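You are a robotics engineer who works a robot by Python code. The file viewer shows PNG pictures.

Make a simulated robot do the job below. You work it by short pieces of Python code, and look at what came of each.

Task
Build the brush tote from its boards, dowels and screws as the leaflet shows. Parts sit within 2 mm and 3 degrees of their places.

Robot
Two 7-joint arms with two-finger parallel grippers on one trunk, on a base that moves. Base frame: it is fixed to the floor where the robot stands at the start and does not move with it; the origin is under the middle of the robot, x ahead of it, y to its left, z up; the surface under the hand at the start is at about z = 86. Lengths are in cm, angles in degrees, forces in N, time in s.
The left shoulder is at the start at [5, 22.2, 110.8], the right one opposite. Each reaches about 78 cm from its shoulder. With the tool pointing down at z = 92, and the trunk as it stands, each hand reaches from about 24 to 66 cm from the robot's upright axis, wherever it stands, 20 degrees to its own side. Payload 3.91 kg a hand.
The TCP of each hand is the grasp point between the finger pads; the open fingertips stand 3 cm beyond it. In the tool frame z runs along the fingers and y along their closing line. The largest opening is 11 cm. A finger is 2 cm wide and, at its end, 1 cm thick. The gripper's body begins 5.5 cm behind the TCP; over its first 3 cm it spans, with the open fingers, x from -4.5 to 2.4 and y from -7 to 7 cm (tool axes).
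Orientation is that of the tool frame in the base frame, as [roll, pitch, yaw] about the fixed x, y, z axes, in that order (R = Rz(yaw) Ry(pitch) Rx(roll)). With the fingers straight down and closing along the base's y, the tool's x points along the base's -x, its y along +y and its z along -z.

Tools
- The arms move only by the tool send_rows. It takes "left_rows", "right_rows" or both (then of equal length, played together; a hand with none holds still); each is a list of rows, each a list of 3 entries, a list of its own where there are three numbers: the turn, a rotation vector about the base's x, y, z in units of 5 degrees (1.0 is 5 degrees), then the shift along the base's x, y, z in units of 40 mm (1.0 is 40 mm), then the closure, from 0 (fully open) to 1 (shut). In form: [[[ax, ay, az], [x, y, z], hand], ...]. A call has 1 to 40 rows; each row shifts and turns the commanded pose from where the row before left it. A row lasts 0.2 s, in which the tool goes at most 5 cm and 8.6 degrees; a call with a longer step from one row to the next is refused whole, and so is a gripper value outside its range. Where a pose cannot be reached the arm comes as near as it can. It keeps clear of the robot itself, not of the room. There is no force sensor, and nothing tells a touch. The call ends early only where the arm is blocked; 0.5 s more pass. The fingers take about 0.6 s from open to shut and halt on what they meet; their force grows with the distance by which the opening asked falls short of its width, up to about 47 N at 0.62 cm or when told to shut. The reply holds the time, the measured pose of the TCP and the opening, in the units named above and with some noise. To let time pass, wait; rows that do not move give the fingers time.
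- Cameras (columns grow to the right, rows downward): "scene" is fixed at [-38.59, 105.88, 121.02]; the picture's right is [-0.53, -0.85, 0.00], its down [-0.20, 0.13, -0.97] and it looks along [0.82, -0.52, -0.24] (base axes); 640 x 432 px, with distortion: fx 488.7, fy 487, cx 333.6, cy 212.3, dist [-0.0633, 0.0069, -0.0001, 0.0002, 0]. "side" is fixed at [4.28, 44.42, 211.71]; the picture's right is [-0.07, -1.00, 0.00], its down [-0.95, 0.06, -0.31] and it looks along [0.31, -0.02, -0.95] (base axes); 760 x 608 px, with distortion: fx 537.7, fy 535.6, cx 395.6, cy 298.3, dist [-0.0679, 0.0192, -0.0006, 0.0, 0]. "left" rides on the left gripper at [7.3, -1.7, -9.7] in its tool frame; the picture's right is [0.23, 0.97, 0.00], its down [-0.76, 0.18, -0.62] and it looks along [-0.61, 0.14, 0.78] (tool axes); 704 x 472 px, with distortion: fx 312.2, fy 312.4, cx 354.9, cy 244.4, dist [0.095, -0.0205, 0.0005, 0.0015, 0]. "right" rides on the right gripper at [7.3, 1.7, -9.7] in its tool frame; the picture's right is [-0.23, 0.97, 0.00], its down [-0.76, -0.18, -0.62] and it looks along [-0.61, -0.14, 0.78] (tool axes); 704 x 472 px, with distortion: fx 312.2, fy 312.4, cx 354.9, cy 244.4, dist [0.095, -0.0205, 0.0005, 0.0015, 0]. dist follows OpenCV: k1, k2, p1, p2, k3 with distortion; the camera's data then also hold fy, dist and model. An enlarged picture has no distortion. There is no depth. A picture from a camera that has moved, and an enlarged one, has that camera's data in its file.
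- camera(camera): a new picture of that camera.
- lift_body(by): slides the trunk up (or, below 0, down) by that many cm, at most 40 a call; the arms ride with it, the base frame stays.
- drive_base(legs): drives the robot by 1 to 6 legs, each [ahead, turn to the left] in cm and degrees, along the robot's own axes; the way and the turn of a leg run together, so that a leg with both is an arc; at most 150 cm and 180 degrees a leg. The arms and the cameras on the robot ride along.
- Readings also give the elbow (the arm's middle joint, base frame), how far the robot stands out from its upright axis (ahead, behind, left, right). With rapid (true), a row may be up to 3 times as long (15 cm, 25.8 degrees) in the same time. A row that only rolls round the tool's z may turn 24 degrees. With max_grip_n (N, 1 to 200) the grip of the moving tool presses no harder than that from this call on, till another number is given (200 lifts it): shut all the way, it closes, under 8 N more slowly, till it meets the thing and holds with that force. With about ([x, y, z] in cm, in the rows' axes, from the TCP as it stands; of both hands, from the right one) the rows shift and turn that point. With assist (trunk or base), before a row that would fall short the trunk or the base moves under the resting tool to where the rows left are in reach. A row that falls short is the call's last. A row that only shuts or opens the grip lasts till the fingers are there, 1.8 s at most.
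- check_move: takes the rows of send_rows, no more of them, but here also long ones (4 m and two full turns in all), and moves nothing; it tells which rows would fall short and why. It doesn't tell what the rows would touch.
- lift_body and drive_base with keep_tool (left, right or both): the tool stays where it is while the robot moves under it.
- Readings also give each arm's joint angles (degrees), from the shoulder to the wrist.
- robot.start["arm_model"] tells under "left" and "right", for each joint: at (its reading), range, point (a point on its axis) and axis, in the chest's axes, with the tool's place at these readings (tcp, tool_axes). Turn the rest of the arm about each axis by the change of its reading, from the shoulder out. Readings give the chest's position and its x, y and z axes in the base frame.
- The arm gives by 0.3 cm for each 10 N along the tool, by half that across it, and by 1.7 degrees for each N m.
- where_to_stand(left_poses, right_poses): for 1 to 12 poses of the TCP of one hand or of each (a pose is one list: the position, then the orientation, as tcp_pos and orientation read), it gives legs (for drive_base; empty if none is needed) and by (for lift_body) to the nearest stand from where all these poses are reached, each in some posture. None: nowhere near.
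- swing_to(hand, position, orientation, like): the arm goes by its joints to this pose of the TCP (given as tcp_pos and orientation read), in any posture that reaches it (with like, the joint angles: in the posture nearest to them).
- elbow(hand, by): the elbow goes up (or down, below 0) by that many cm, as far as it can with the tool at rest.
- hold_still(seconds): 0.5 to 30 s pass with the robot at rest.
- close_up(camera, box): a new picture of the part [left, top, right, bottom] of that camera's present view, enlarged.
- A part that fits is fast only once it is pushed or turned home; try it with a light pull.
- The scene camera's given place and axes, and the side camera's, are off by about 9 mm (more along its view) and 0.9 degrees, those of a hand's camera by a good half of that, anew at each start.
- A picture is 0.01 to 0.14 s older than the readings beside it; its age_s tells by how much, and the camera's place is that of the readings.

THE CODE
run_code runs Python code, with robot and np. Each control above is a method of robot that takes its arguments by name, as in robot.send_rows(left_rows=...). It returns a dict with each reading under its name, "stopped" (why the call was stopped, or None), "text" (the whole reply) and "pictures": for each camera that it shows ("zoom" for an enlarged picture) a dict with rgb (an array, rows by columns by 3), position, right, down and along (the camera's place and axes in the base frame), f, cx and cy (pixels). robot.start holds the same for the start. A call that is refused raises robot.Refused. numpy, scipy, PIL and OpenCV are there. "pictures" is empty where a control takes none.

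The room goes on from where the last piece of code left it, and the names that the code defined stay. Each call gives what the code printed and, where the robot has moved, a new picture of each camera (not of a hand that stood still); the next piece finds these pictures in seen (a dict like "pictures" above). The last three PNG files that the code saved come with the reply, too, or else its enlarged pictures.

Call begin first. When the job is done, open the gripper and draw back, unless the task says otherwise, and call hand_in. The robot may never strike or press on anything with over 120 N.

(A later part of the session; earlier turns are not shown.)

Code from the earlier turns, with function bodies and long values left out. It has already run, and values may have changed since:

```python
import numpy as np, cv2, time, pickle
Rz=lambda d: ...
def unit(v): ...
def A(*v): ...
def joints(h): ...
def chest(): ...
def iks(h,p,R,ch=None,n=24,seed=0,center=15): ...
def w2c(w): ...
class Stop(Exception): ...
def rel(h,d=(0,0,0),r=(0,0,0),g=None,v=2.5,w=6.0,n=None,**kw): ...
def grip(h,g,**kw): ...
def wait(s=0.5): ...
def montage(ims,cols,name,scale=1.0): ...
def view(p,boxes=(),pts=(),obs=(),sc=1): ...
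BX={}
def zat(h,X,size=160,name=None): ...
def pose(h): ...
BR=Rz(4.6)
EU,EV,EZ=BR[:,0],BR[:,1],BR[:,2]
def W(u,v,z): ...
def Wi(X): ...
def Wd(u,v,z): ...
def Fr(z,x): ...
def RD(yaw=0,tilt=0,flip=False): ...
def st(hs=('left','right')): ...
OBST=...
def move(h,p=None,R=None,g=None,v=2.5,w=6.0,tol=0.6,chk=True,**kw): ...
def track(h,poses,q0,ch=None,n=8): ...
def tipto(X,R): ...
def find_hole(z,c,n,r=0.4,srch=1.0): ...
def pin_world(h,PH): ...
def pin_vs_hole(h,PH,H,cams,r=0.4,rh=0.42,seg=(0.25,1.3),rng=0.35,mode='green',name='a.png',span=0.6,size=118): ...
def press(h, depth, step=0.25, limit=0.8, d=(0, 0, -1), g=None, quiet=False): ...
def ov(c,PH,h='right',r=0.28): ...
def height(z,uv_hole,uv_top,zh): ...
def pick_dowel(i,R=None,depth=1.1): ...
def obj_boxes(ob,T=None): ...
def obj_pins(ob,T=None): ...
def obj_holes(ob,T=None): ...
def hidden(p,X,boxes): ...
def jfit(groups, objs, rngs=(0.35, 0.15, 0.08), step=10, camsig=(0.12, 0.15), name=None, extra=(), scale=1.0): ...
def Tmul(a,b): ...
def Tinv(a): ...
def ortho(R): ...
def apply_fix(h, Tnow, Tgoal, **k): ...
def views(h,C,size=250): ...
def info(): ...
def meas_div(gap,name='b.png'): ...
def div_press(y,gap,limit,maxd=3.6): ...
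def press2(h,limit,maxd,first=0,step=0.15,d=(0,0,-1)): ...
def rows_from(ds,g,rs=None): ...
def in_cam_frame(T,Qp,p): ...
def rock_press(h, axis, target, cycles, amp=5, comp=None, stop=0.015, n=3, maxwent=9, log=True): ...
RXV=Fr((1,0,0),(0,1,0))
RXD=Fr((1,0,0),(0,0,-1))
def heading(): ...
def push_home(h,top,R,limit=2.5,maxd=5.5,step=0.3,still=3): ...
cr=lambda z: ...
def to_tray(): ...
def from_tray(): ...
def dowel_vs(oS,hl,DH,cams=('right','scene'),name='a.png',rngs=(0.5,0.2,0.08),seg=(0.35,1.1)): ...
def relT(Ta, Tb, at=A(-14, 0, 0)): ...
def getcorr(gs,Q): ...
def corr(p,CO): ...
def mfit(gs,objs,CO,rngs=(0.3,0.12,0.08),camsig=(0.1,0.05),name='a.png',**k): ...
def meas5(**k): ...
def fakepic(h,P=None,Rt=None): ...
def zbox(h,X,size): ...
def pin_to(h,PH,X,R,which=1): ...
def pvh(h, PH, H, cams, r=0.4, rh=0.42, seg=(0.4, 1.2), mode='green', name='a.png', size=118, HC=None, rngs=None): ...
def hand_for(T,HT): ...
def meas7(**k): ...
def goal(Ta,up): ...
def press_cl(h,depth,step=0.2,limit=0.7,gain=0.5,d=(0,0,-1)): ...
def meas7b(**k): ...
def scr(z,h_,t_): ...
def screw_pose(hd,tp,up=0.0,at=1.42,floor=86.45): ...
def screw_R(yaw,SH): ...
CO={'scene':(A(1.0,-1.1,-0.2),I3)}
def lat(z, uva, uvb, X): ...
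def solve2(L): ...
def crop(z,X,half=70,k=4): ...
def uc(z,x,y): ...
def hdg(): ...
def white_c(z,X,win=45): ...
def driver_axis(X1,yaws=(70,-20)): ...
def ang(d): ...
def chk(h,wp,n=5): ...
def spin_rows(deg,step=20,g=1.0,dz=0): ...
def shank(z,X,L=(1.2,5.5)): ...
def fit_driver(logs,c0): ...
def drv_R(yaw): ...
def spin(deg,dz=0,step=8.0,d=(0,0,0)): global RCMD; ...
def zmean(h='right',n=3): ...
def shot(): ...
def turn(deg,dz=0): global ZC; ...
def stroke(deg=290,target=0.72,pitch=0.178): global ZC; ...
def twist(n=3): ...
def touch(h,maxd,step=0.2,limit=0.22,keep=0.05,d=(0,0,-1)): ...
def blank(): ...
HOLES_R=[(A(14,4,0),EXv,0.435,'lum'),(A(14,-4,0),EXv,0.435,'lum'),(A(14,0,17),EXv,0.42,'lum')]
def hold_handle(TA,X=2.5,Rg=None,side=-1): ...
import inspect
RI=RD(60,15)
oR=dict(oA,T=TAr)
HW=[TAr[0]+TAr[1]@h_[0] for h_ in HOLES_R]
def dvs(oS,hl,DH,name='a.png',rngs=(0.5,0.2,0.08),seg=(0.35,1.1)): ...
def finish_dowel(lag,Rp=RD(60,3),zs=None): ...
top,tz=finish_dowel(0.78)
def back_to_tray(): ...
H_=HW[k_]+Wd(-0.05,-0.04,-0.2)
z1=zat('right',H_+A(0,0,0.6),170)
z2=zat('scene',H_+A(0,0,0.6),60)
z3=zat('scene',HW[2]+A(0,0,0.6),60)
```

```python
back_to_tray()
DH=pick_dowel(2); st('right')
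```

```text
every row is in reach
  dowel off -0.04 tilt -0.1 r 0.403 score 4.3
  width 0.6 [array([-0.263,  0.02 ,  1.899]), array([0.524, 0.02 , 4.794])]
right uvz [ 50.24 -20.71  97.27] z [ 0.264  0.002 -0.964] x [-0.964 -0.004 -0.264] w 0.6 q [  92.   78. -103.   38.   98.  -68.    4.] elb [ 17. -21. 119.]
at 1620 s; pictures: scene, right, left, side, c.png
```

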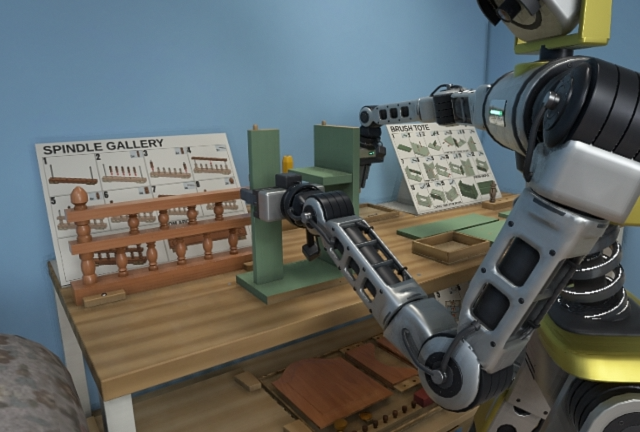

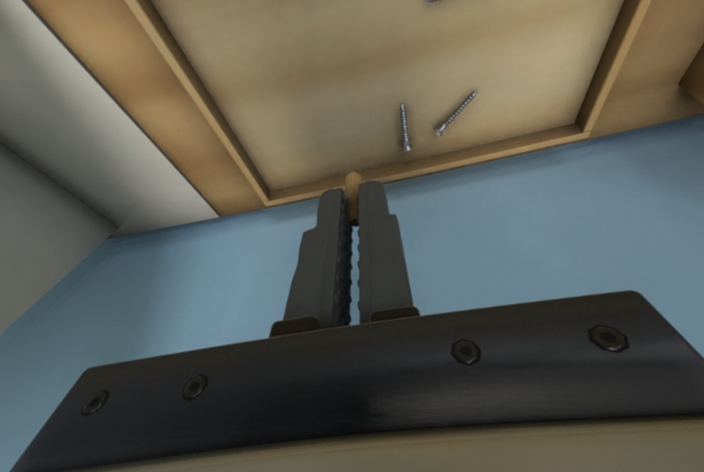

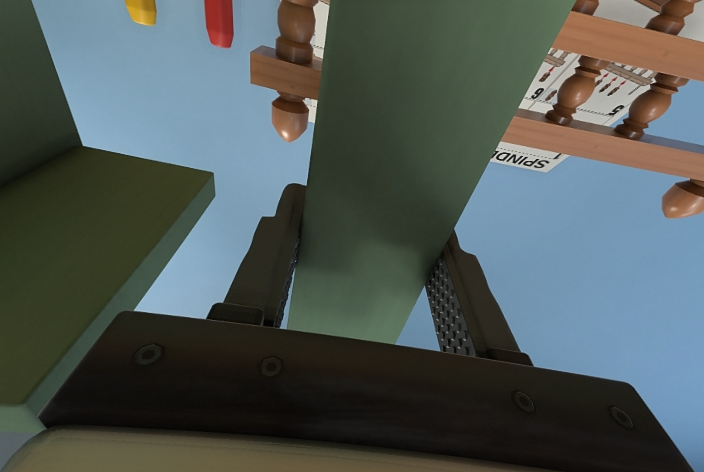

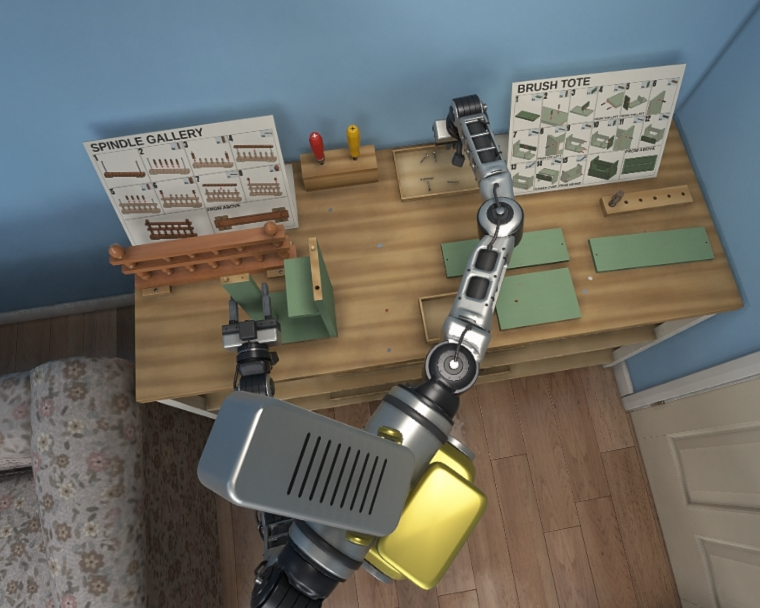

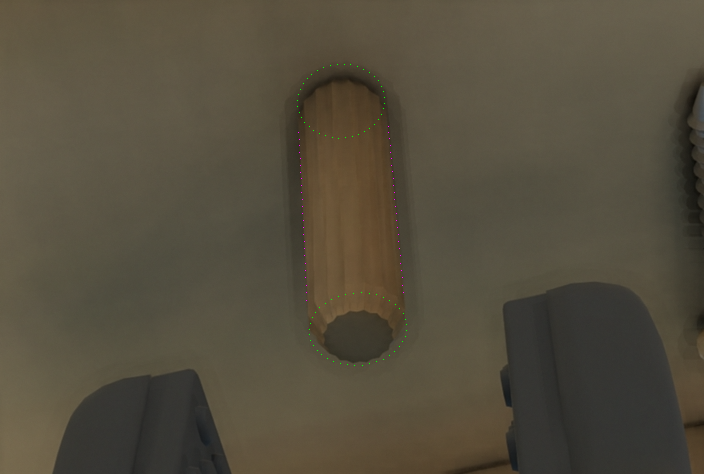

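```python
print(chest()[0].round(1))
k_=1; H_=HW[k_]+Wd(0.1,0.1,-0.3)
wp=[(W(36,-6,112),RD(30,15)),(W(29,8,122),RD(55,15)),(pin_to('right',DH,H_+A(0,0,2.2),RI),RI)]
print(track('right',wp,joints('right')))
if chk('right',wp):
    for p_,R_ in wp: move('right',p_,R_,v=3.5,w=8)
    move('right',pin_to('right',DH,H_+A(0,0,0.9),RI),RI,v=1); wait(); st(); print(chest()[0].round(1))
    s,Hr=dvs(oR,HOLES_R[k_][0],DH,rngs=(0.5,0.3,0.2,0.08))
```

```text
[  0.   43.6 118.8]
[(17, [104, 93, -82, 95, 87, -98, 16]), (7, [120, 71, -85, 95, 99, -108, 16]), (8, [134, 60, -91, 121, 117, -99, 49])]
every row is in reach
left uvz [ 14.43  30.5  104.24] z [ 1.    -0.007  0.001] x [ 0.001  0.    -1.   ] w 5.47 q [ 18.  -5. -41. 104.  11. -30.  -1.] elb [-31.  30.  91.]
right uvz [ 10.55  14.47 120.89] z [ 0.13   0.227 -0.965] x [-0.479 -0.838 -0.262] w 0.6 q [ 116.   61.  -74.  123.  112. -105.   53.] elb [ 18. -14. 127.]
[  0.   43.6 119. ]
  jfit edges 192 pins 0 holes 1 med 0.010 inl 0.93
  right off 0.343 tilt 0.2 r 0.401 score 2.2 shift -0.01
  scene off 0.333 tilt -0.0 r 0.381 score 4.4 shift -0.37
  hole - dowel [-0.058  0.468 -0.983]  n [[-0.82, 0.57], [0.55, 0.83]]
at 1628 s; pictures: scene, right, left, side, a.png
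```

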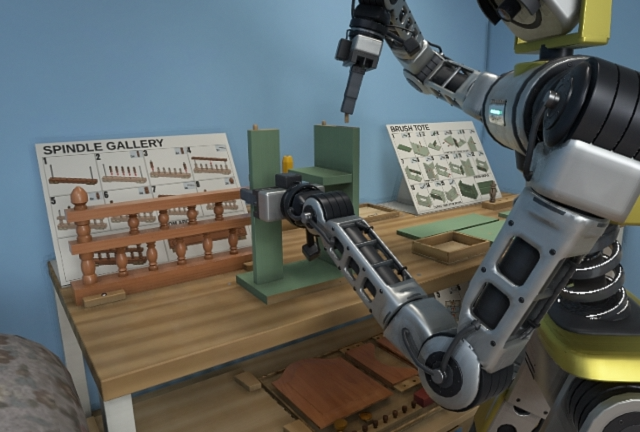

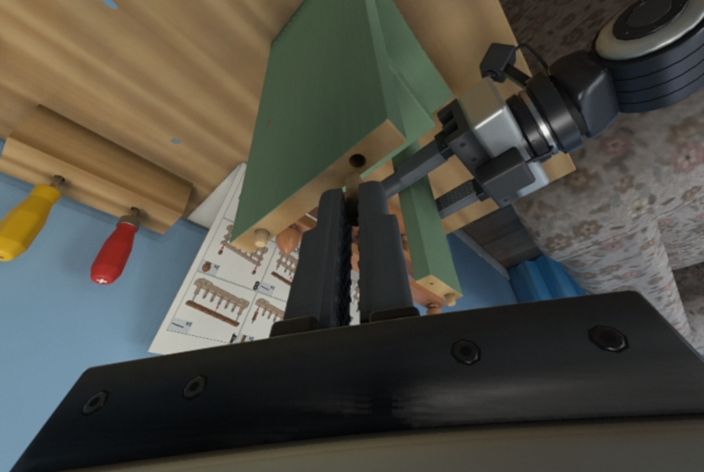

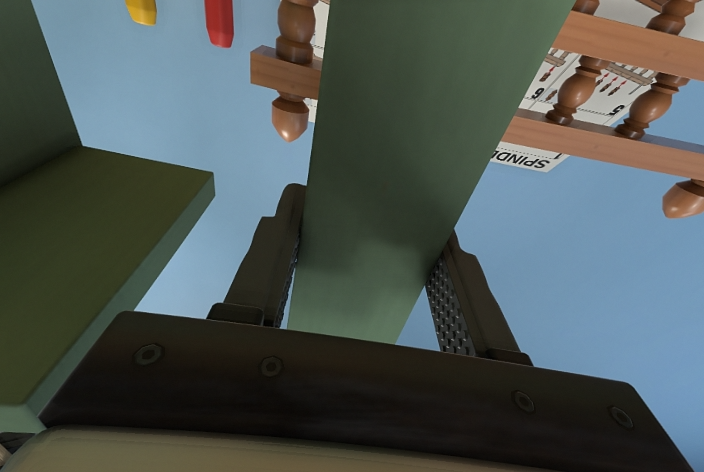

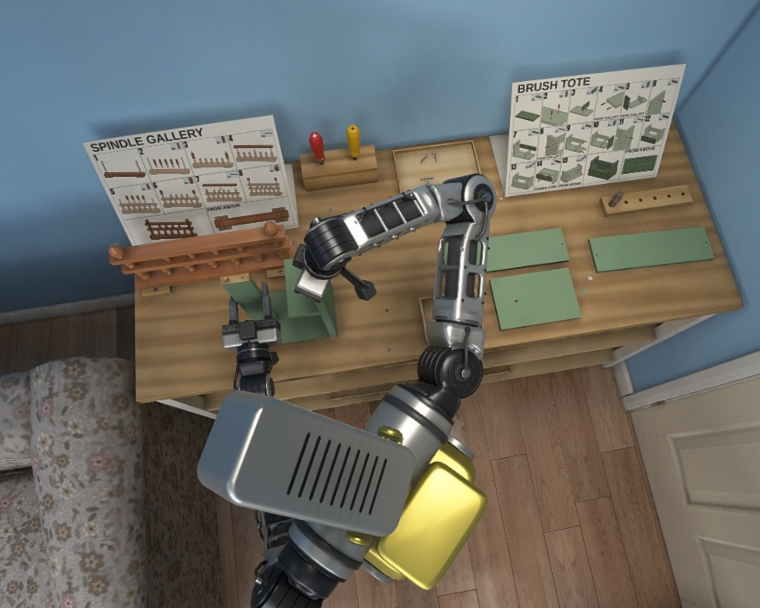

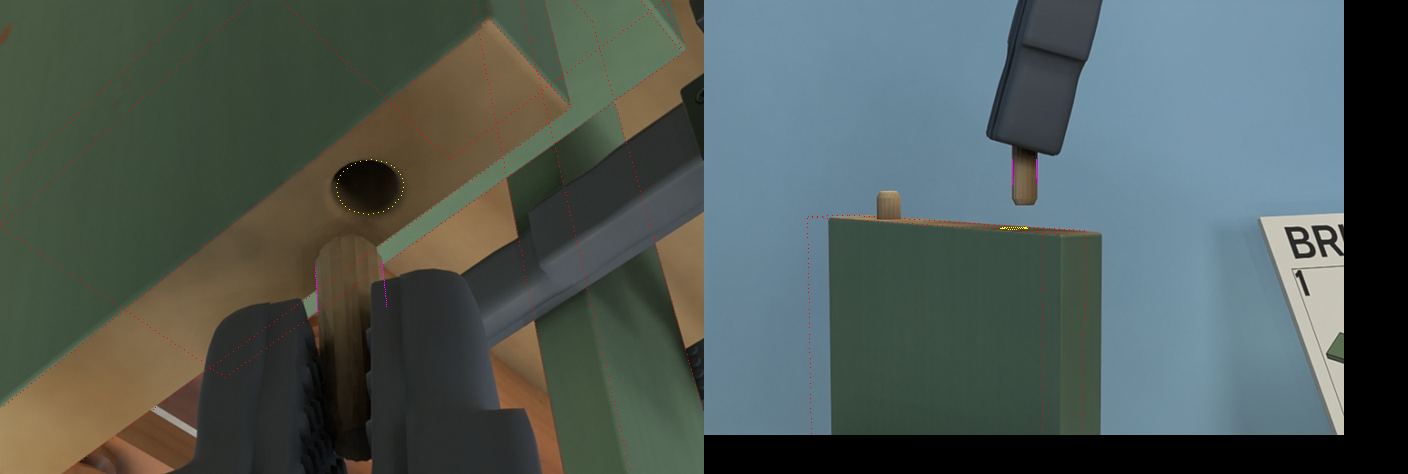

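```python
CO['scene']=(CO['scene'][0]-0.57*A(-0.53,-0.85,0)+A(0,0,0.08),CO['scene'][1])
s,Hr=dvs(oR,HOLES_R[k_][0],DH,rngs=(0.3,0.2,0.08))
```

```text
jfit edges 211 pins 0 holes 1 med 0.010 inl 0.91
  right off 0.276 tilt 0.4 r 0.403 score 2.2 shift -0.01
  scene off -0.193 tilt -0.0 r 0.381 score 4.1 shift 0.25
  hole - dowel [-0.341  0.022 -1.032]  n [[-0.82, 0.57], [0.55, 0.83]]
at 1628 s; pictures: a.png
```

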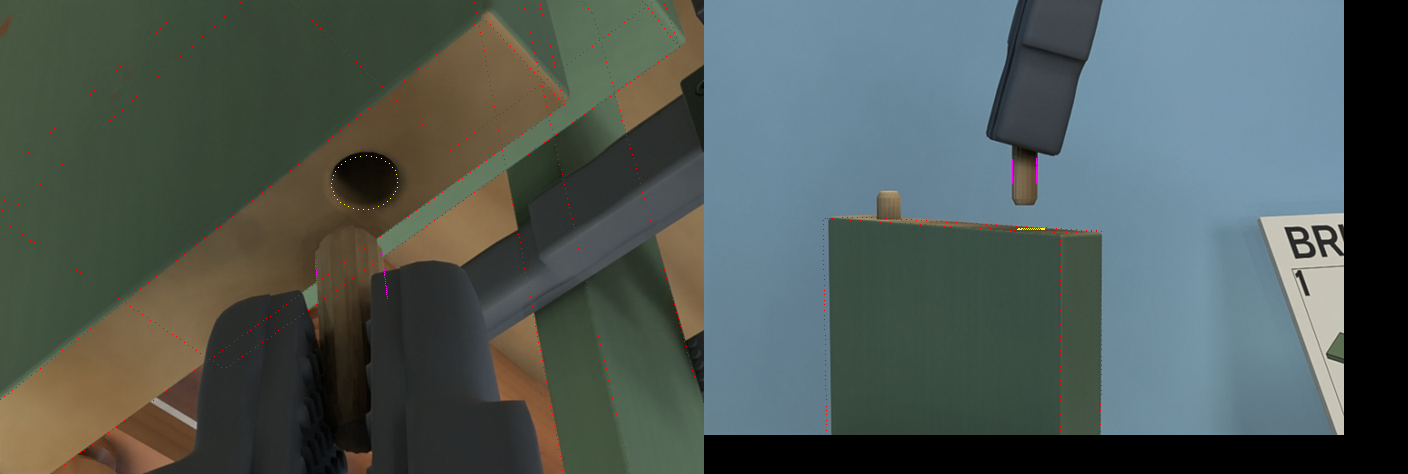

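```python
rel('right',A(s[0],s[1],-0.3),v=0.5); wait()
s,Hr=dvs(oR,HOLES_R[k_][0],DH,rngs=(0.3,0.2,0.08))
```

```text
jfit edges 215 pins 0 holes 0 med 0.006 inl 0.99
  right off 0.074 tilt 0.2 r 0.400 score 2.2 shift -0.01
  scene off -0.072 tilt -0.4 r 0.381 score 4.4 shift 0.16
  hole - dowel [-0.104 -0.009 -0.679]  n [[-0.82, 0.57], [0.55, 0.83]]
at 1629 s; pictures: scene, right, left, side, a.png
```

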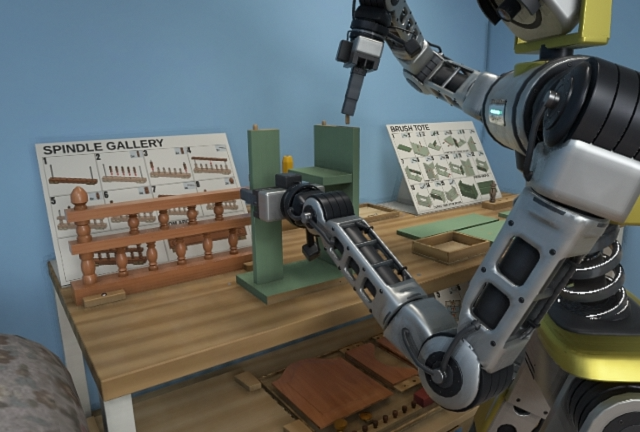

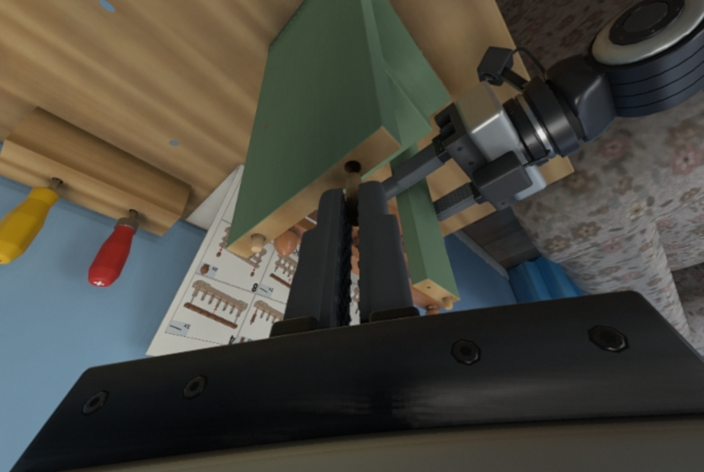

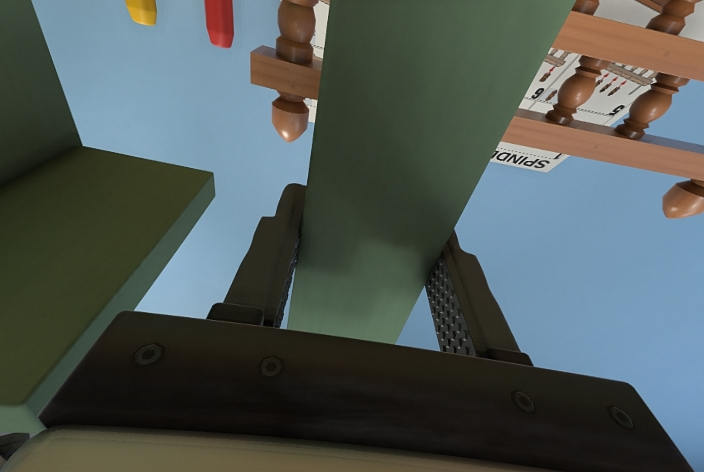

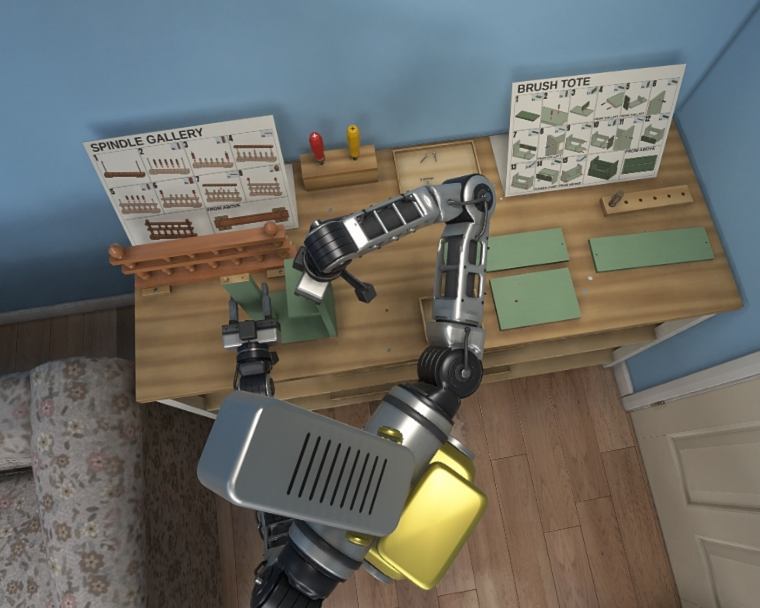

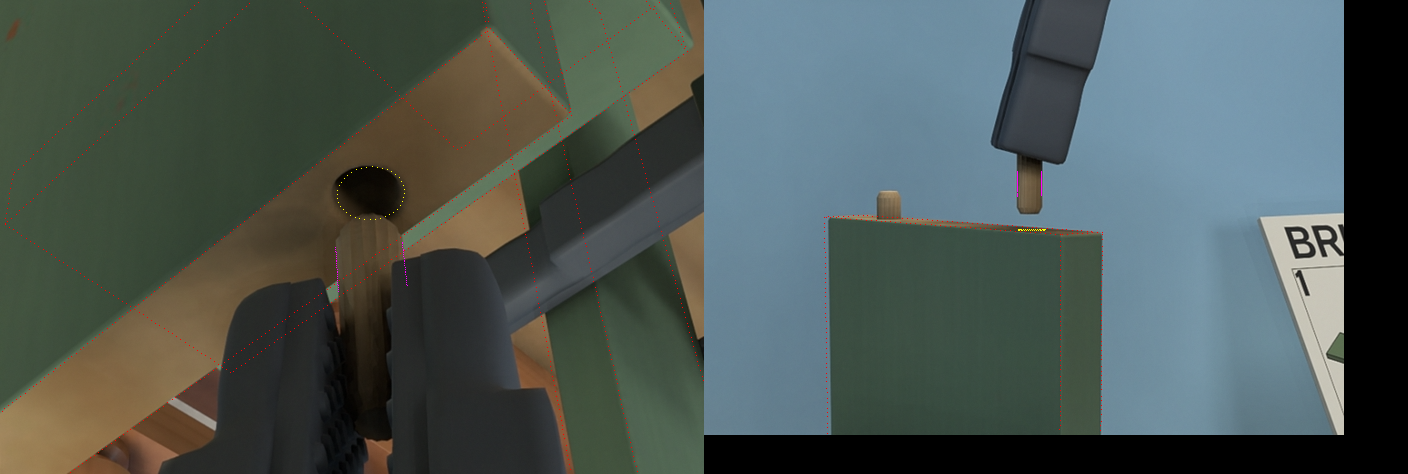

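```python
rel('right',A(s[0]*0.8,s[1]*0.8,-0.35),v=0.5); wait()
z0=pose('right')[0][2]
r=press('right',2.0,step=0.25,limit=0.75)
went=z0-pose('right')[0][2]; print('went',went)
if went>0.95:
    rel('right',(0,0,r[1]-0.05),v=0.7); wait(); top,bot=pin_world('right',DH); print(Wi(top))
    grip('right',w2c(2.2)); rel('right',(0,0,2.5),v=1.2)
    Rp=RD(60,3); move('right',tipto(top+A(0,0,1.3),Rp),Rp,v=1.5); grip('right',1.0); move('right',tipto(top+A(0,0,0.4),Rp),Rp,v=0.5); wait()
z1=zat('right',H_+A(0,0,1.6),170); z2=zat('scene',H_+A(0,0,1.6),80)
montage([view(z1),view(z2)],2,'a.png'); st('right')
```

```text
press (sent,lag): [(0.25, -0.03), (0.5, -0.08), (0.75, -0.01), (1.0, 0.13), (1.25, 0.12), (1.5, 0.17), (1.75, 0.42), (2.0, 0.41)] side [-0.02  0.07  0.  ]
went 1.591002600570448
[ 10.459  15.08  116.906]
right uvz [ 10.1   14.95 120.71] z [ 0.036  0.053 -0.998] x [-0.496 -0.866 -0.063] w 0.01 q [ 120.   55.  -81.  115.  118. -109.   52.] elb [ 18. -11. 128.]
at 1640 s; pictures: scene, right, left, side, a.png
```

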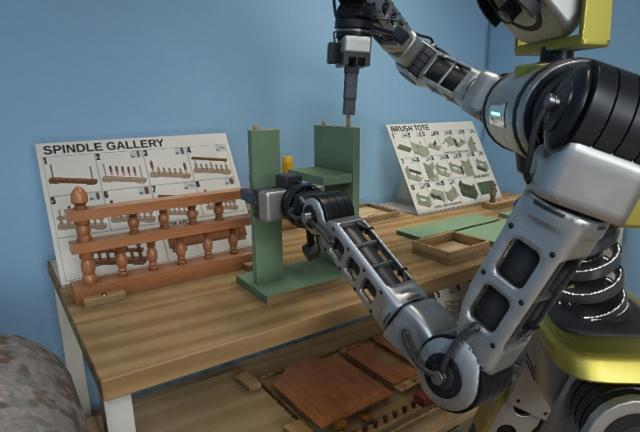

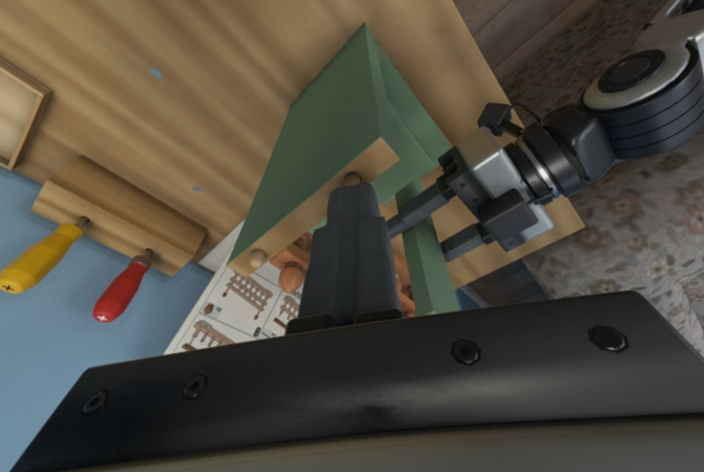

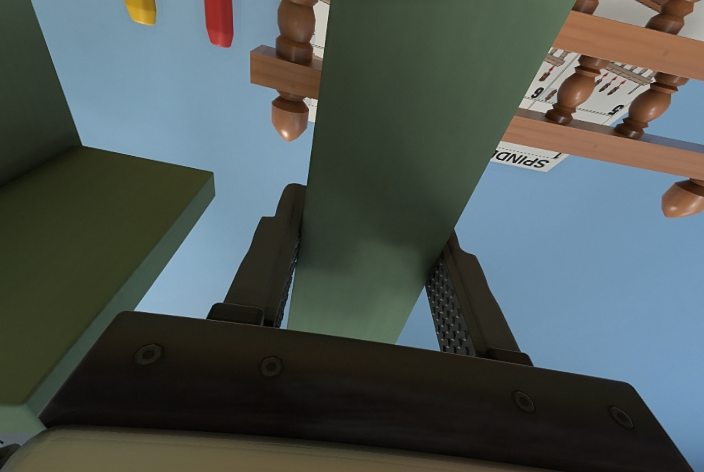

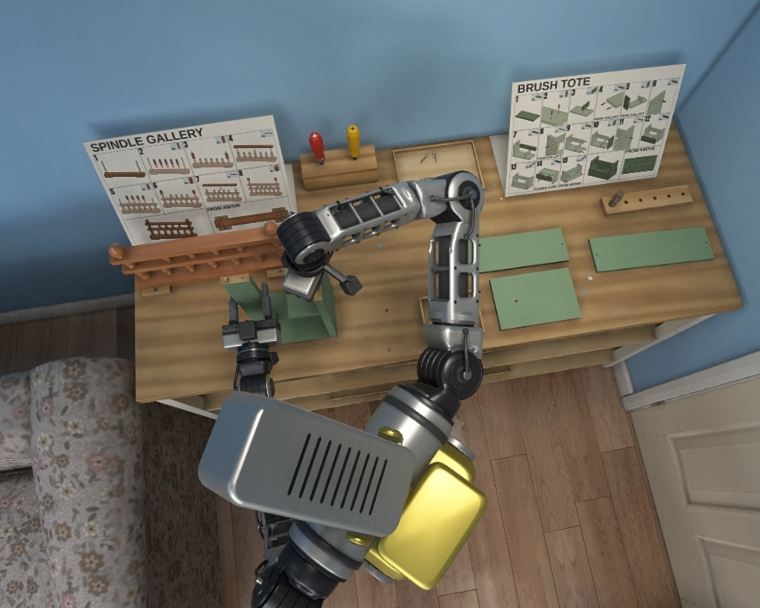

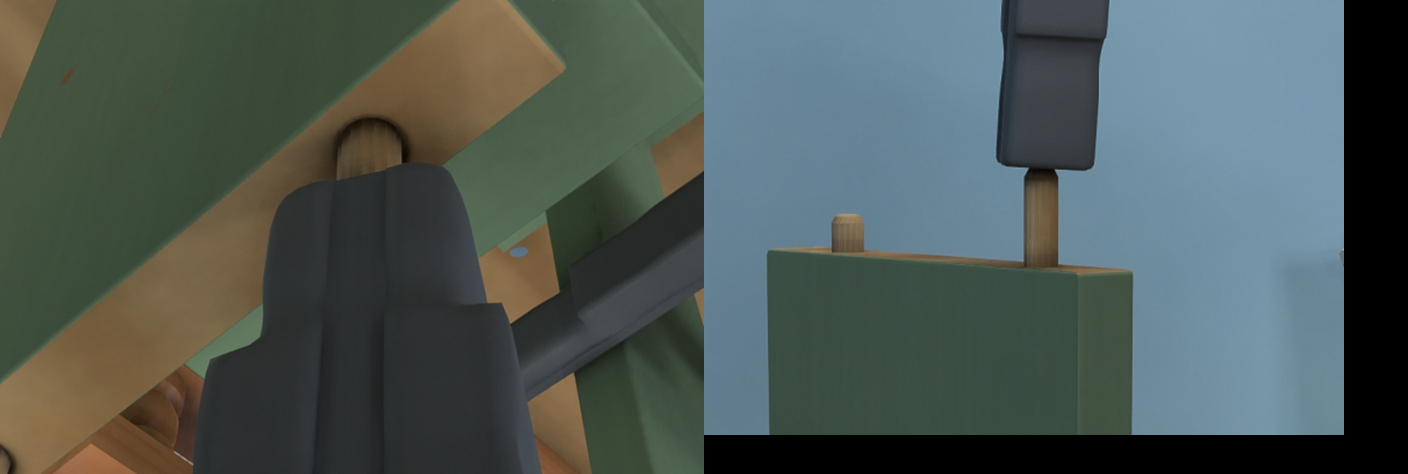

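```python
def radial(h='right'):
    d=pose(h)[0]-chest()[0]; d[2]=0; return unit(d)
def push2(h,limit,maxd,lag0=0.0,step=0.3,comp=None,drift=0.45,zstop=None):
    P0,R0=pose(h); t0=P0+3*R0[:,2]; z0=P0[2]; sent=lag0; side=np.zeros(3); comp=radial(h)*0.1 if comp is None else comp; log=[]; went=0
    while sent<maxd and sent-went<limit:
        s=min(step,limit+0.05-(sent-went)); s2=comp*max(0,sent-went+s*0.5)-side; r=rel(h,-EZ*s+s2,n=1); sent+=s; side+=s2
        P,R=pose(h); went=z0-P[2]; dr=BR.T@(P+3*R[:,2]-t0); log.append((round(float(went),2),round(float(sent-went),2),round(float(dr[0]),2),round(float(dr[1]),2)))
        if r['stopped']: print(log); raise Stop('blocked')
        if np.hypot(*dr[:2])>drift: print('drift'); break
        if zstop is not None and P[2]-3<zstop: break
    print('(went,lag,du,dv)',log); tz=pose(h)[0][2]-3
    rel(h,EZ*(sent-went)-side,v=0.7); rel(h,(0,0,2.0),v=1); return tz
tz=push2('right',2.8,5.0,lag0=0.4); print(tz); wait()
z1=zat('right',H_+A(0,0,0.6),170); z2=zat('scene',H_+A(0,0,0.6),80)
montage([view(z1),view(z2)],2,'a.png'); st()
```

```text
STOPPED: stopped in row 1 (right hand): the arm was blocked; the commanded pose is now the measured one
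[(0.15, 0.55, 0.04, -0.16), (0.17, 0.83, 0.18, -0.14), (0.34, 0.96, 0.02, -0.1), (0.63, 0.97, 0.1, 0.02), (0.65, 1.25, 0.12, -0.11), (0.88, 1.32, -0.01, -0.11), (1.05, 1.45, -0.03, -0.09), (1.07, 1.73, 0.26, 0.03), (1.09, 2.01, 0.13, 0.11), (1.29, 2.11, 0.23, -0.05), (1.34, 2.36, 0.25, -0.09), (1.24, 2.76, 0.43, 0.03)]
Traceback (most recent call last):
  File "code219", line 13, in <module>
    tz=push2('right',2.8,5.0,lag0=0.4); print(tz); wait()
  File "code219", line 8, in push2
    if r['stopped']: print(log); raise Stop('blocked')
                                 ^^^^^^^^^^^^^^^^^^^^^
Stop: blocked
at 1647 s; pictures: scene, right, left, side
```

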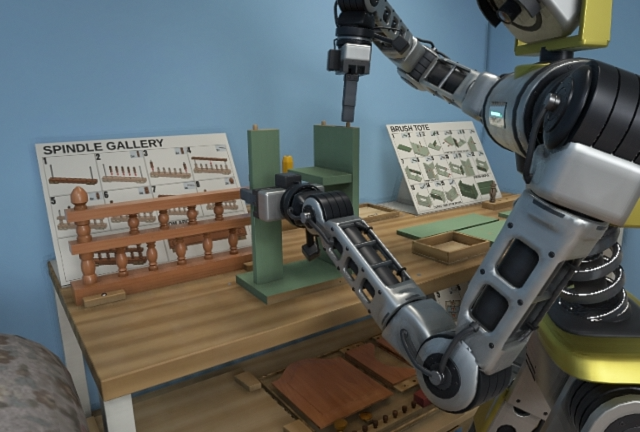

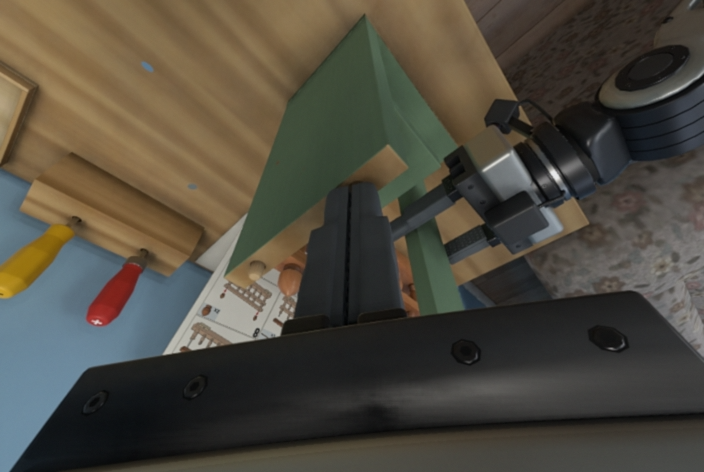

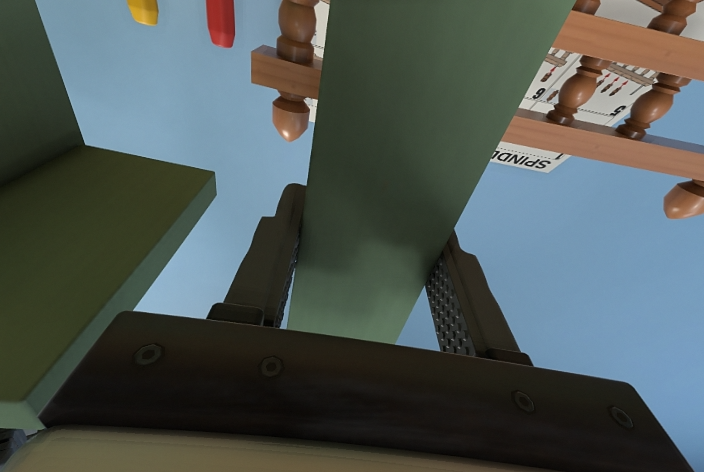

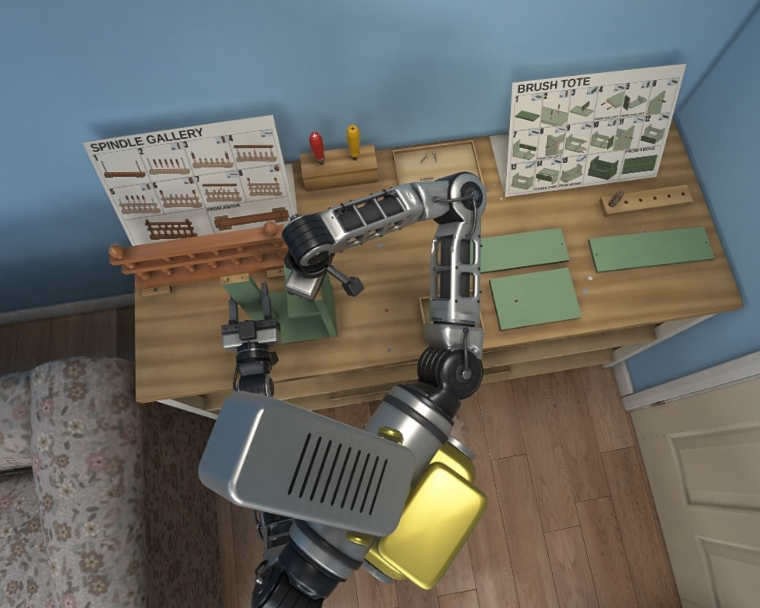

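```python
rel('right',(0,0,2.5),v=1.0); wait()
z1=zat('right',H_+A(0,0,0.6),170); z2=zat('scene',H_+A(0,0,0.6)+EU*3,70)
montage([view(z1),view(z2)],2,'a.png'); st()
```

```text
left uvz [ 14.31  30.58 104.24] z [ 1.    -0.003  0.001] x [ 0.001  0.001 -1.   ] w 5.47 q [ 18.  -5. -40. 104.  10. -31.  -1.] elb [-30.  30.  91.]
right uvz [ 10.45  14.84 121.66] z [ 0.045  0.072 -0.996] x [-0.494 -0.865 -0.085] w 0.03 q [ 124.   55.  -84.  114.  119. -108.   50.] elb [ 18. -12. 129.]
at 1649 s; pictures: scene, right, left, side, a.png
```

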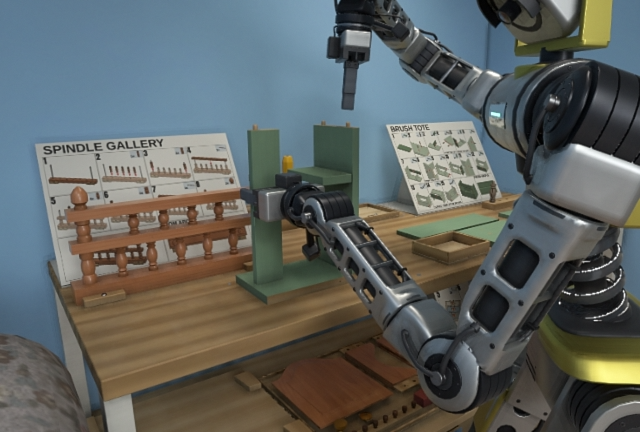

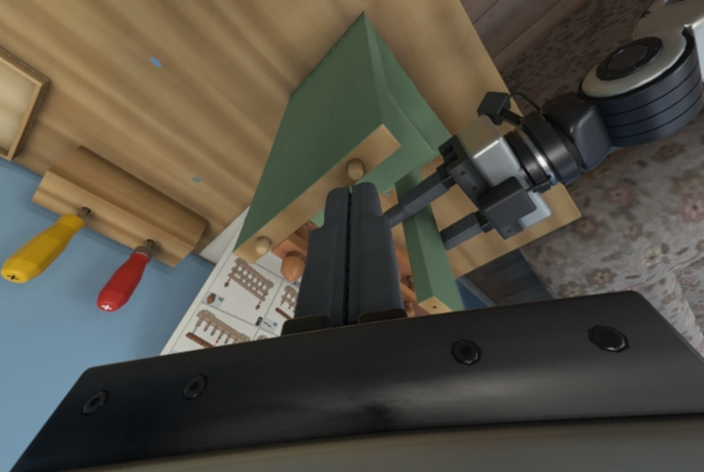

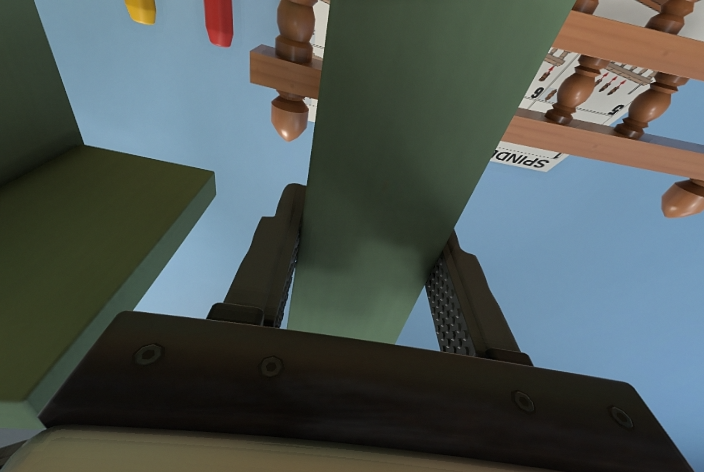

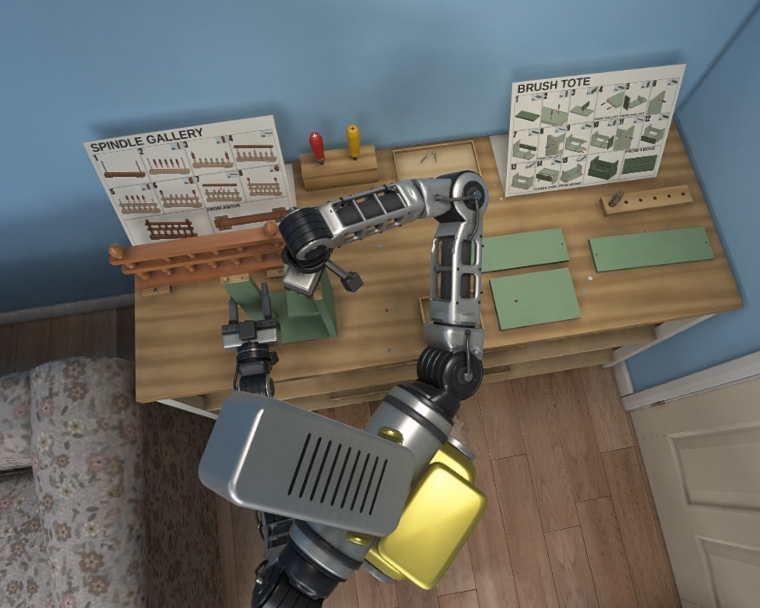

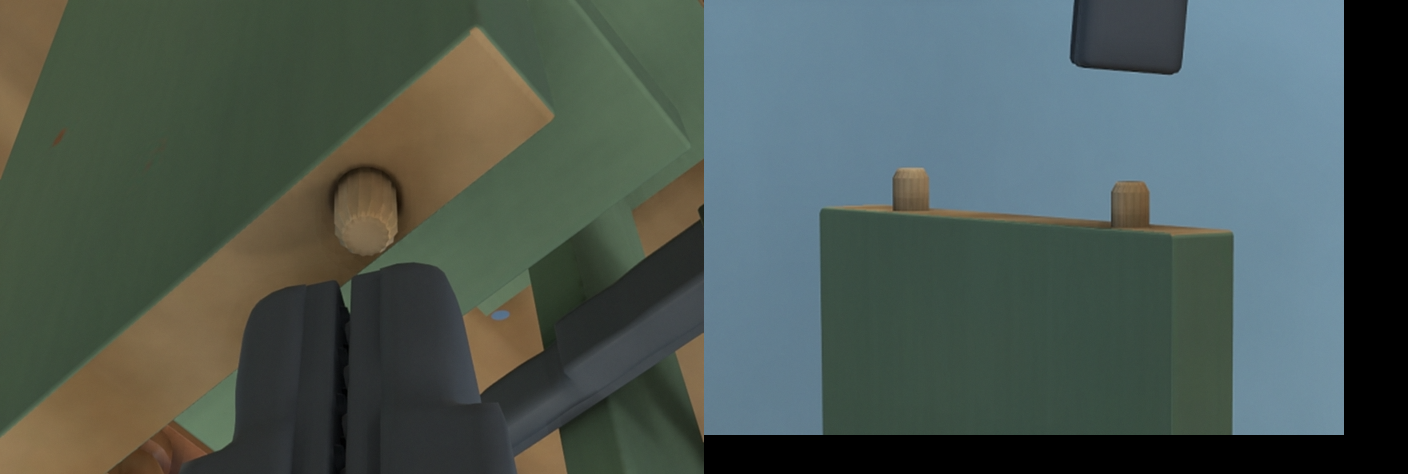

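```python
OBST['asm']=(8.3,21.5,14.3,34.4,86,116.6)
print(Wi(chest()[0]),BX['endB'][0].round(2),Wi(BX['endB'][0]),BX['endB'][2],(BR.T@BX['endB'][1]).round(3))
def CH(h,z=118.6): c=Wi(chest()[0]); return (W(c[0],c[1],z),Rz(4.6+h))
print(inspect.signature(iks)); print(BR.T@RXV,BR.T@RXD)
o=iks('right',W(-3.7,-34.3,86.95),Fr((1,0,0),(0,1,0)),ch=CH(10),n=6); print(o[:2])
```

```text
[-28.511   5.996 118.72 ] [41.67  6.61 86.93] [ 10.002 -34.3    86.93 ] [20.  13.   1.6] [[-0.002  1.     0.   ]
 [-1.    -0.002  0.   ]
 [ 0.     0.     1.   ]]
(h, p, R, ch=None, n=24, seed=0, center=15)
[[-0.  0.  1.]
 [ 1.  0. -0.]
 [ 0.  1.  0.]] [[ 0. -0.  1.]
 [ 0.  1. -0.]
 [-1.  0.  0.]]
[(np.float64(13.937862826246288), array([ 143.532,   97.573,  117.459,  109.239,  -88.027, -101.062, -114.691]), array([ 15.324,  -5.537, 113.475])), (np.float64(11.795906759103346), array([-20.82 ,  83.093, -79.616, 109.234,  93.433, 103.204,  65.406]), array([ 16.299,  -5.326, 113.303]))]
at 1649 s; pictures: none, as the robot has not moved
```

```python
def RL(yaw,s): 
    c,s_=np.cos(np.radians(yaw)),np.sin(np.radians(yaw)); return Fr((c,s_,0),(-s_*s,c*s,0))
def lst(h,p,R,ch,n=8,k=3):
    o=iks(h,p,R,ch=ch,n=n); return [(int(m),q.round(0).astype(int).tolist(),Wi(e).round(0).astype(int).tolist()) for m,q,e in o[:k]]
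import time; t0=time.time()
for hh,zc in ((0,114),(15,114)):
  for yaw in (0,25):
    for s_ in (1,-1):
        print('h',hh,'yaw',yaw,'s',s_)
        print('  pick',lst('right',W(-3.7,-36.3,86.95),RL(yaw,s_),CH(hh,zc),k=2))
        print('  put ',lst('right',W(9,22.3,117),RL(yaw,s_),CH(hh,zc),k=2))
print(time.time()-t0)
```

```text
h 0 yaw 0 s 1
  pick [(26, [3, 94, -91, 118, -89, -88, -114], [-24, -46, 114]), (26, [6, 94, -94, 118, 91, 88, 66], [-24, -46, 114])]
  put  []
h 0 yaw 0 s -1
  pick [(26, [7, 94, -95, 118, 90, 88, -114], [-24, -46, 114]), (16, [-39, -6, 52, 118, -61, 48, -4], [-41, -14, 90])]
  put  []
h 0 yaw 25 s 1
  pick [(33, [11, 97, -95, 104, 65, 81, 86], [-24, -46, 116]), (21, [149, 81, 122, 104, -110, -87, -96], [-21, -46, 116])]
  put  [(10, [137, -12, -109, 116, -147, 83, 40], [-3, -8, 135]), (5, [52, -17, -66, 116, -26, -90, 135], [-1, -6, 97])]
h 0 yaw 25 s -1
  pick [(33, [12, 97, -96, 104, 65, 81, -94], [-24, -46, 116]), (29, [-31, 6, 58, 104, -61, 77, 1], [-38, -21, 88])]
  put  [(15, [119, -8, -100, 116, 22, -92, 24], [2, -10, 128]), (11, [66, -12, -72, 116, -16, -95, -30], [3, -8, 103])]
h 15 yaw 0 s 1
  pick [(4, [-62, -5, 49, 114, -20, 41, 146], [-43, -20, 99]), (0, [-14, 90, -97, 114, -84, -115, -109], [-11, -43, 112])]
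  put  [(4, [143, -18, -113, 109, -115, 103, 45], [-4, 1, 136])]
h 15 yaw 0 s -1
  pick [(3, [-34, -19, 76, 114, -59, 62, -3], [-35, -11, 90]), (3, [-10, -20, 100, 114, -77, 84, 6], [-25, -8, 86])]
  put  [(5, [142, -18, -113, 109, 64, -104, 44], [-4, 1, 135])]
h 15 yaw 25 s 1
  pick [(6, [-60, 8, 54, 100, -28, 66, 157], [-40, -26, 98]), (5, [-9, 93, -102, 100, 76, 109, 79], [-11, -43, 114])]
  put  [(18, [141, -4, -115, 126, -140, 91, 45], [0, -6, 136]), (9, [42, -13, -57, 126, -37, -94, 123], [-1, -1, 94])]
h 15 yaw 25 s -1
  pick [(20, [-37, -3, 76, 100, -55, 84, -3], [-35, -19, 90])]
  put  [(18, [132, 0, -110, 126, 35, -97, 37], [3, -6, 133]), (12, [46, -11, -59, 126, -35, -97, -53], [1, -2, 95])]
10.771691799163818
at 1649 s; pictures: none, as the robot has not moved
```

```python
for hh,zc,yaw in ((0,118,45),(-10,118,45),(0,112,45)):
    R_=RL(yaw,-1); ch=CH(hh,zc); print('h',hh,'z',zc,'yaw',yaw)
    o=iks('right',W(-3.4,-37.5,86.95),R_,ch=ch,n=10)
    for m,q,e in o[:4]:
        t=track('right',[(W(-3.4,-37.5,100),R_),(W(6,-20,112),R_),(W(9.3,0,120),R_),(W(9.3,21.1,120),R_),(W(9.3,21.1,116.3),R_)],q,ch=ch,n=6)
        print(' ',int(m),q.round(0).astype(int).tolist(),Wi(e).round(0),[a for a,b in t],t[-1][1])
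Rv=Fr((0.8,-0.6,0),(0,0,-1))
print(track('left',[(W(3,30.6,104.2),RXD),(W(1,40,106),Rz(-15)@RXD),(W(3,46,109),Rv)],joints('left')))
print(lst('left',W(3,46,109),Rv,CH(0,118)))
```

```text
h 0 z 118 yaw 45
  29 [14, 87, -91, 81, 44, 86, -77] [-23. -46. 115.] [30, 5, -1, -1, -1] [-66, 147, 76, 136, 164, 82, -162]
  28 [-34, 29, 41, 81, -45, 87, -16] [-36. -32.  96.] [26, 5, -1, -1, -1] [82, 10, -88, 127, -164, 71, 172]
  13 [156, 93, 128, 81, 42, 85, -76] [-24. -46. 115.] [16, 5, -1, -1, -1] [170, -23, 147, 144, 164, 97, -51]
h -10 z 118 yaw 45
  39 [28, 82, -90, 80, 32, 76, -66] [-30. -46. 112.] [41, 10, 1, 5, 17] [59, -3, -73, 117, -4, -60, -33]
  33 [-23, 37, 24, 80, -44, 82, -15] [-38. -34.  96.] [33, 10, 1, 5, 24] [95, 1, -97, 117, -3, -62, 9]
h 0 z 112 yaw 45
  31 [23, 99, -97, 93, 42, 83, -74] [-25. -46. 114.] [25, 3, -1, -1, -1] [-66, 147, 87, 137, 164, 80, -171]
  28 [-35, 26, 50, 93, -48, 87, -3] [-37. -31.  90.] [29, 3, -1, -1, -1] [-66, 147, 94, 132, -164, 77, 172]
  19 [151, 79, 126, 93, 51, 90, -81] [-20. -46. 115.] [10, 3, -1, -1, -1] [170, -23, 147, 144, 164, 90, -40]
  0 [-16, 15, 64, 93, 114, -105, -171] [-31. -26.  85.] [5, 3, -1, 0, 20] [68, 2, -65, 124, 4, -73, -33]
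[(16, [6, 12, -41, 128, 8, -34, 6]), (16, [42, 49, -60, 119, 61, -6, -1]), (28, [94, 45, -114, 90, 28, 43, 57])]
[(23, [-32, 32, 59, 120, -54, 64, 121], [-36, 46, 97]), (23, [62, 123, -95, 120, 32, 49, 45], [-36, 54, 125]), (3, [157, 42, 120, 120, -104, -95, -169], [-14, 50, 137])]
at 1649 s; pictures: none, as the robot has not moved
```

```python
for hh,zc in ((0,118),(-8,118)):
    R_=RL(45,-1); ch=CH(hh,zc); print('h',hh,'z',zc)
    o=iks('right',W(-3.4,-37.5,86.95),R_,ch=ch,n=10)
    for m,q,e in o[:2]:
        t=track('right',[(W(-3.4,-37.5,98),R_),(W(20,-28,110),RL(15,-1)),(W(26,-4,123),RL(20,-1)),(W(9.3,21.1,125),R_),(W(9.3,21.1,116.3),R_)],q,ch=ch,n=8)
        print(' ',int(m),q.round(0).astype(int).tolist(),Wi(e).round(0)); print('    ',t)
```

```text
h 0 z 118
  29 [14, 87, -91, 81, 44, 86, -77] [-23. -46. 115.]
     [(30, [14, 108, -87, 100, 44, 84, -73]), (20, [34, 93, -53, 124, 129, 24, -135]), (-1, [148, 24, -147, 122, 164, 50, -121]), (-1, [170, -19, -134, 125, 164, 51, -80]), (-1, [94, 9, -96, 126, 164, 71, -172])]
  28 [-34, 29, 41, 81, -45, 87, -16] [-36. -32.  96.]
     [(27, [-39, 29, 55, 100, -44, 83, 4]), (20, [-6, 46, 17, 124, -125, 28, 89]), (-1, [45, 14, -21, 120, -164, 66, 109]), (-1, [87, 7, -73, 123, -164, 72, 163]), (-1, [82, 10, -88, 127, -164, 71, 172])]
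h -8 z 118
  37 [25, 83, -90, 81, 34, 77, -68] [-28. -46. 113.]
     [(39, [26, 102, -82, 100, 33, 72, -61]), (20, [62, 78, -75, 118, 142, 19, -152]), (-1, [147, 10, -147, 114, 164, 47, -109]), (-1, [170, -22, -130, 119, 164, 49, -80]), (-1, [108, 0, -105, 120, 164, 65, -156])]
  32 [-26, 35, 28, 81, -44, 82, -15] [-38. -33.  96.]
     [(32, [-34, 39, 41, 100, -41, 77, 2]), (25, [43, 76, -54, 118, -28, -16, 15]), (22, [84, 35, -73, 113, 13, -50, -19]), (23, [89, 1, -75, 117, 13, -65, -15]), (24, [79, 3, -86, 119, -4, -63, -10])]
at 1649 s; pictures: none, as the robot has not moved
```

```python
wp=[(W(20,2,123),RD(45,10)),(W(24,-10,112),RD(25,5))]
print(track('right',wp,joints('right')))
if chk('right',wp):
    for p_,R_ in wp: move('right',p_,R_,v=3.5,w=8)
grip('left',w2c(7.6)); rel('left',-EU*11,v=1.5)
wp=[(W(1,40,106),Rz(-15)@RXD),(W(2,47,109),Rv)]
if chk('left',wp):
    for p_,R_ in wp: move('left',p_,R_,v=3,w=7)
wait(); st()
```

```text
[(-1, [146, 80, -102, 113, 112, -115, 38]), (-1, [96, 107, -69, 116, 98, -110, 31])]
right hand would fall short: row 7, 8, 9, 10 (row 7: joint 1, 6 at its end (1 is at the shoulder); short by 3.4 cm and 4.0 degrees; another posture of the arm reaches the last pose; with assist the robot looks for a place from which the rows are in reach)
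every row is in reach
left uvz [  1.89  46.7  108.77] z [ 0.801 -0.599  0.003] x [ 0.002 -0.003 -1.   ] w 7.58 q [ 41.  34. -32.  91. 125. -56. -66.] elb [-39.  49. 101.]
right uvz [ 10.48  14.85 121.66] z [ 0.044  0.073 -0.996] x [-0.495 -0.865 -0.085] w 0.03 q [ 124.   55.  -84.  114.  119. -108.   50.] elb [ 18. -12. 129.]
at 1656 s; pictures: scene, left, side
```

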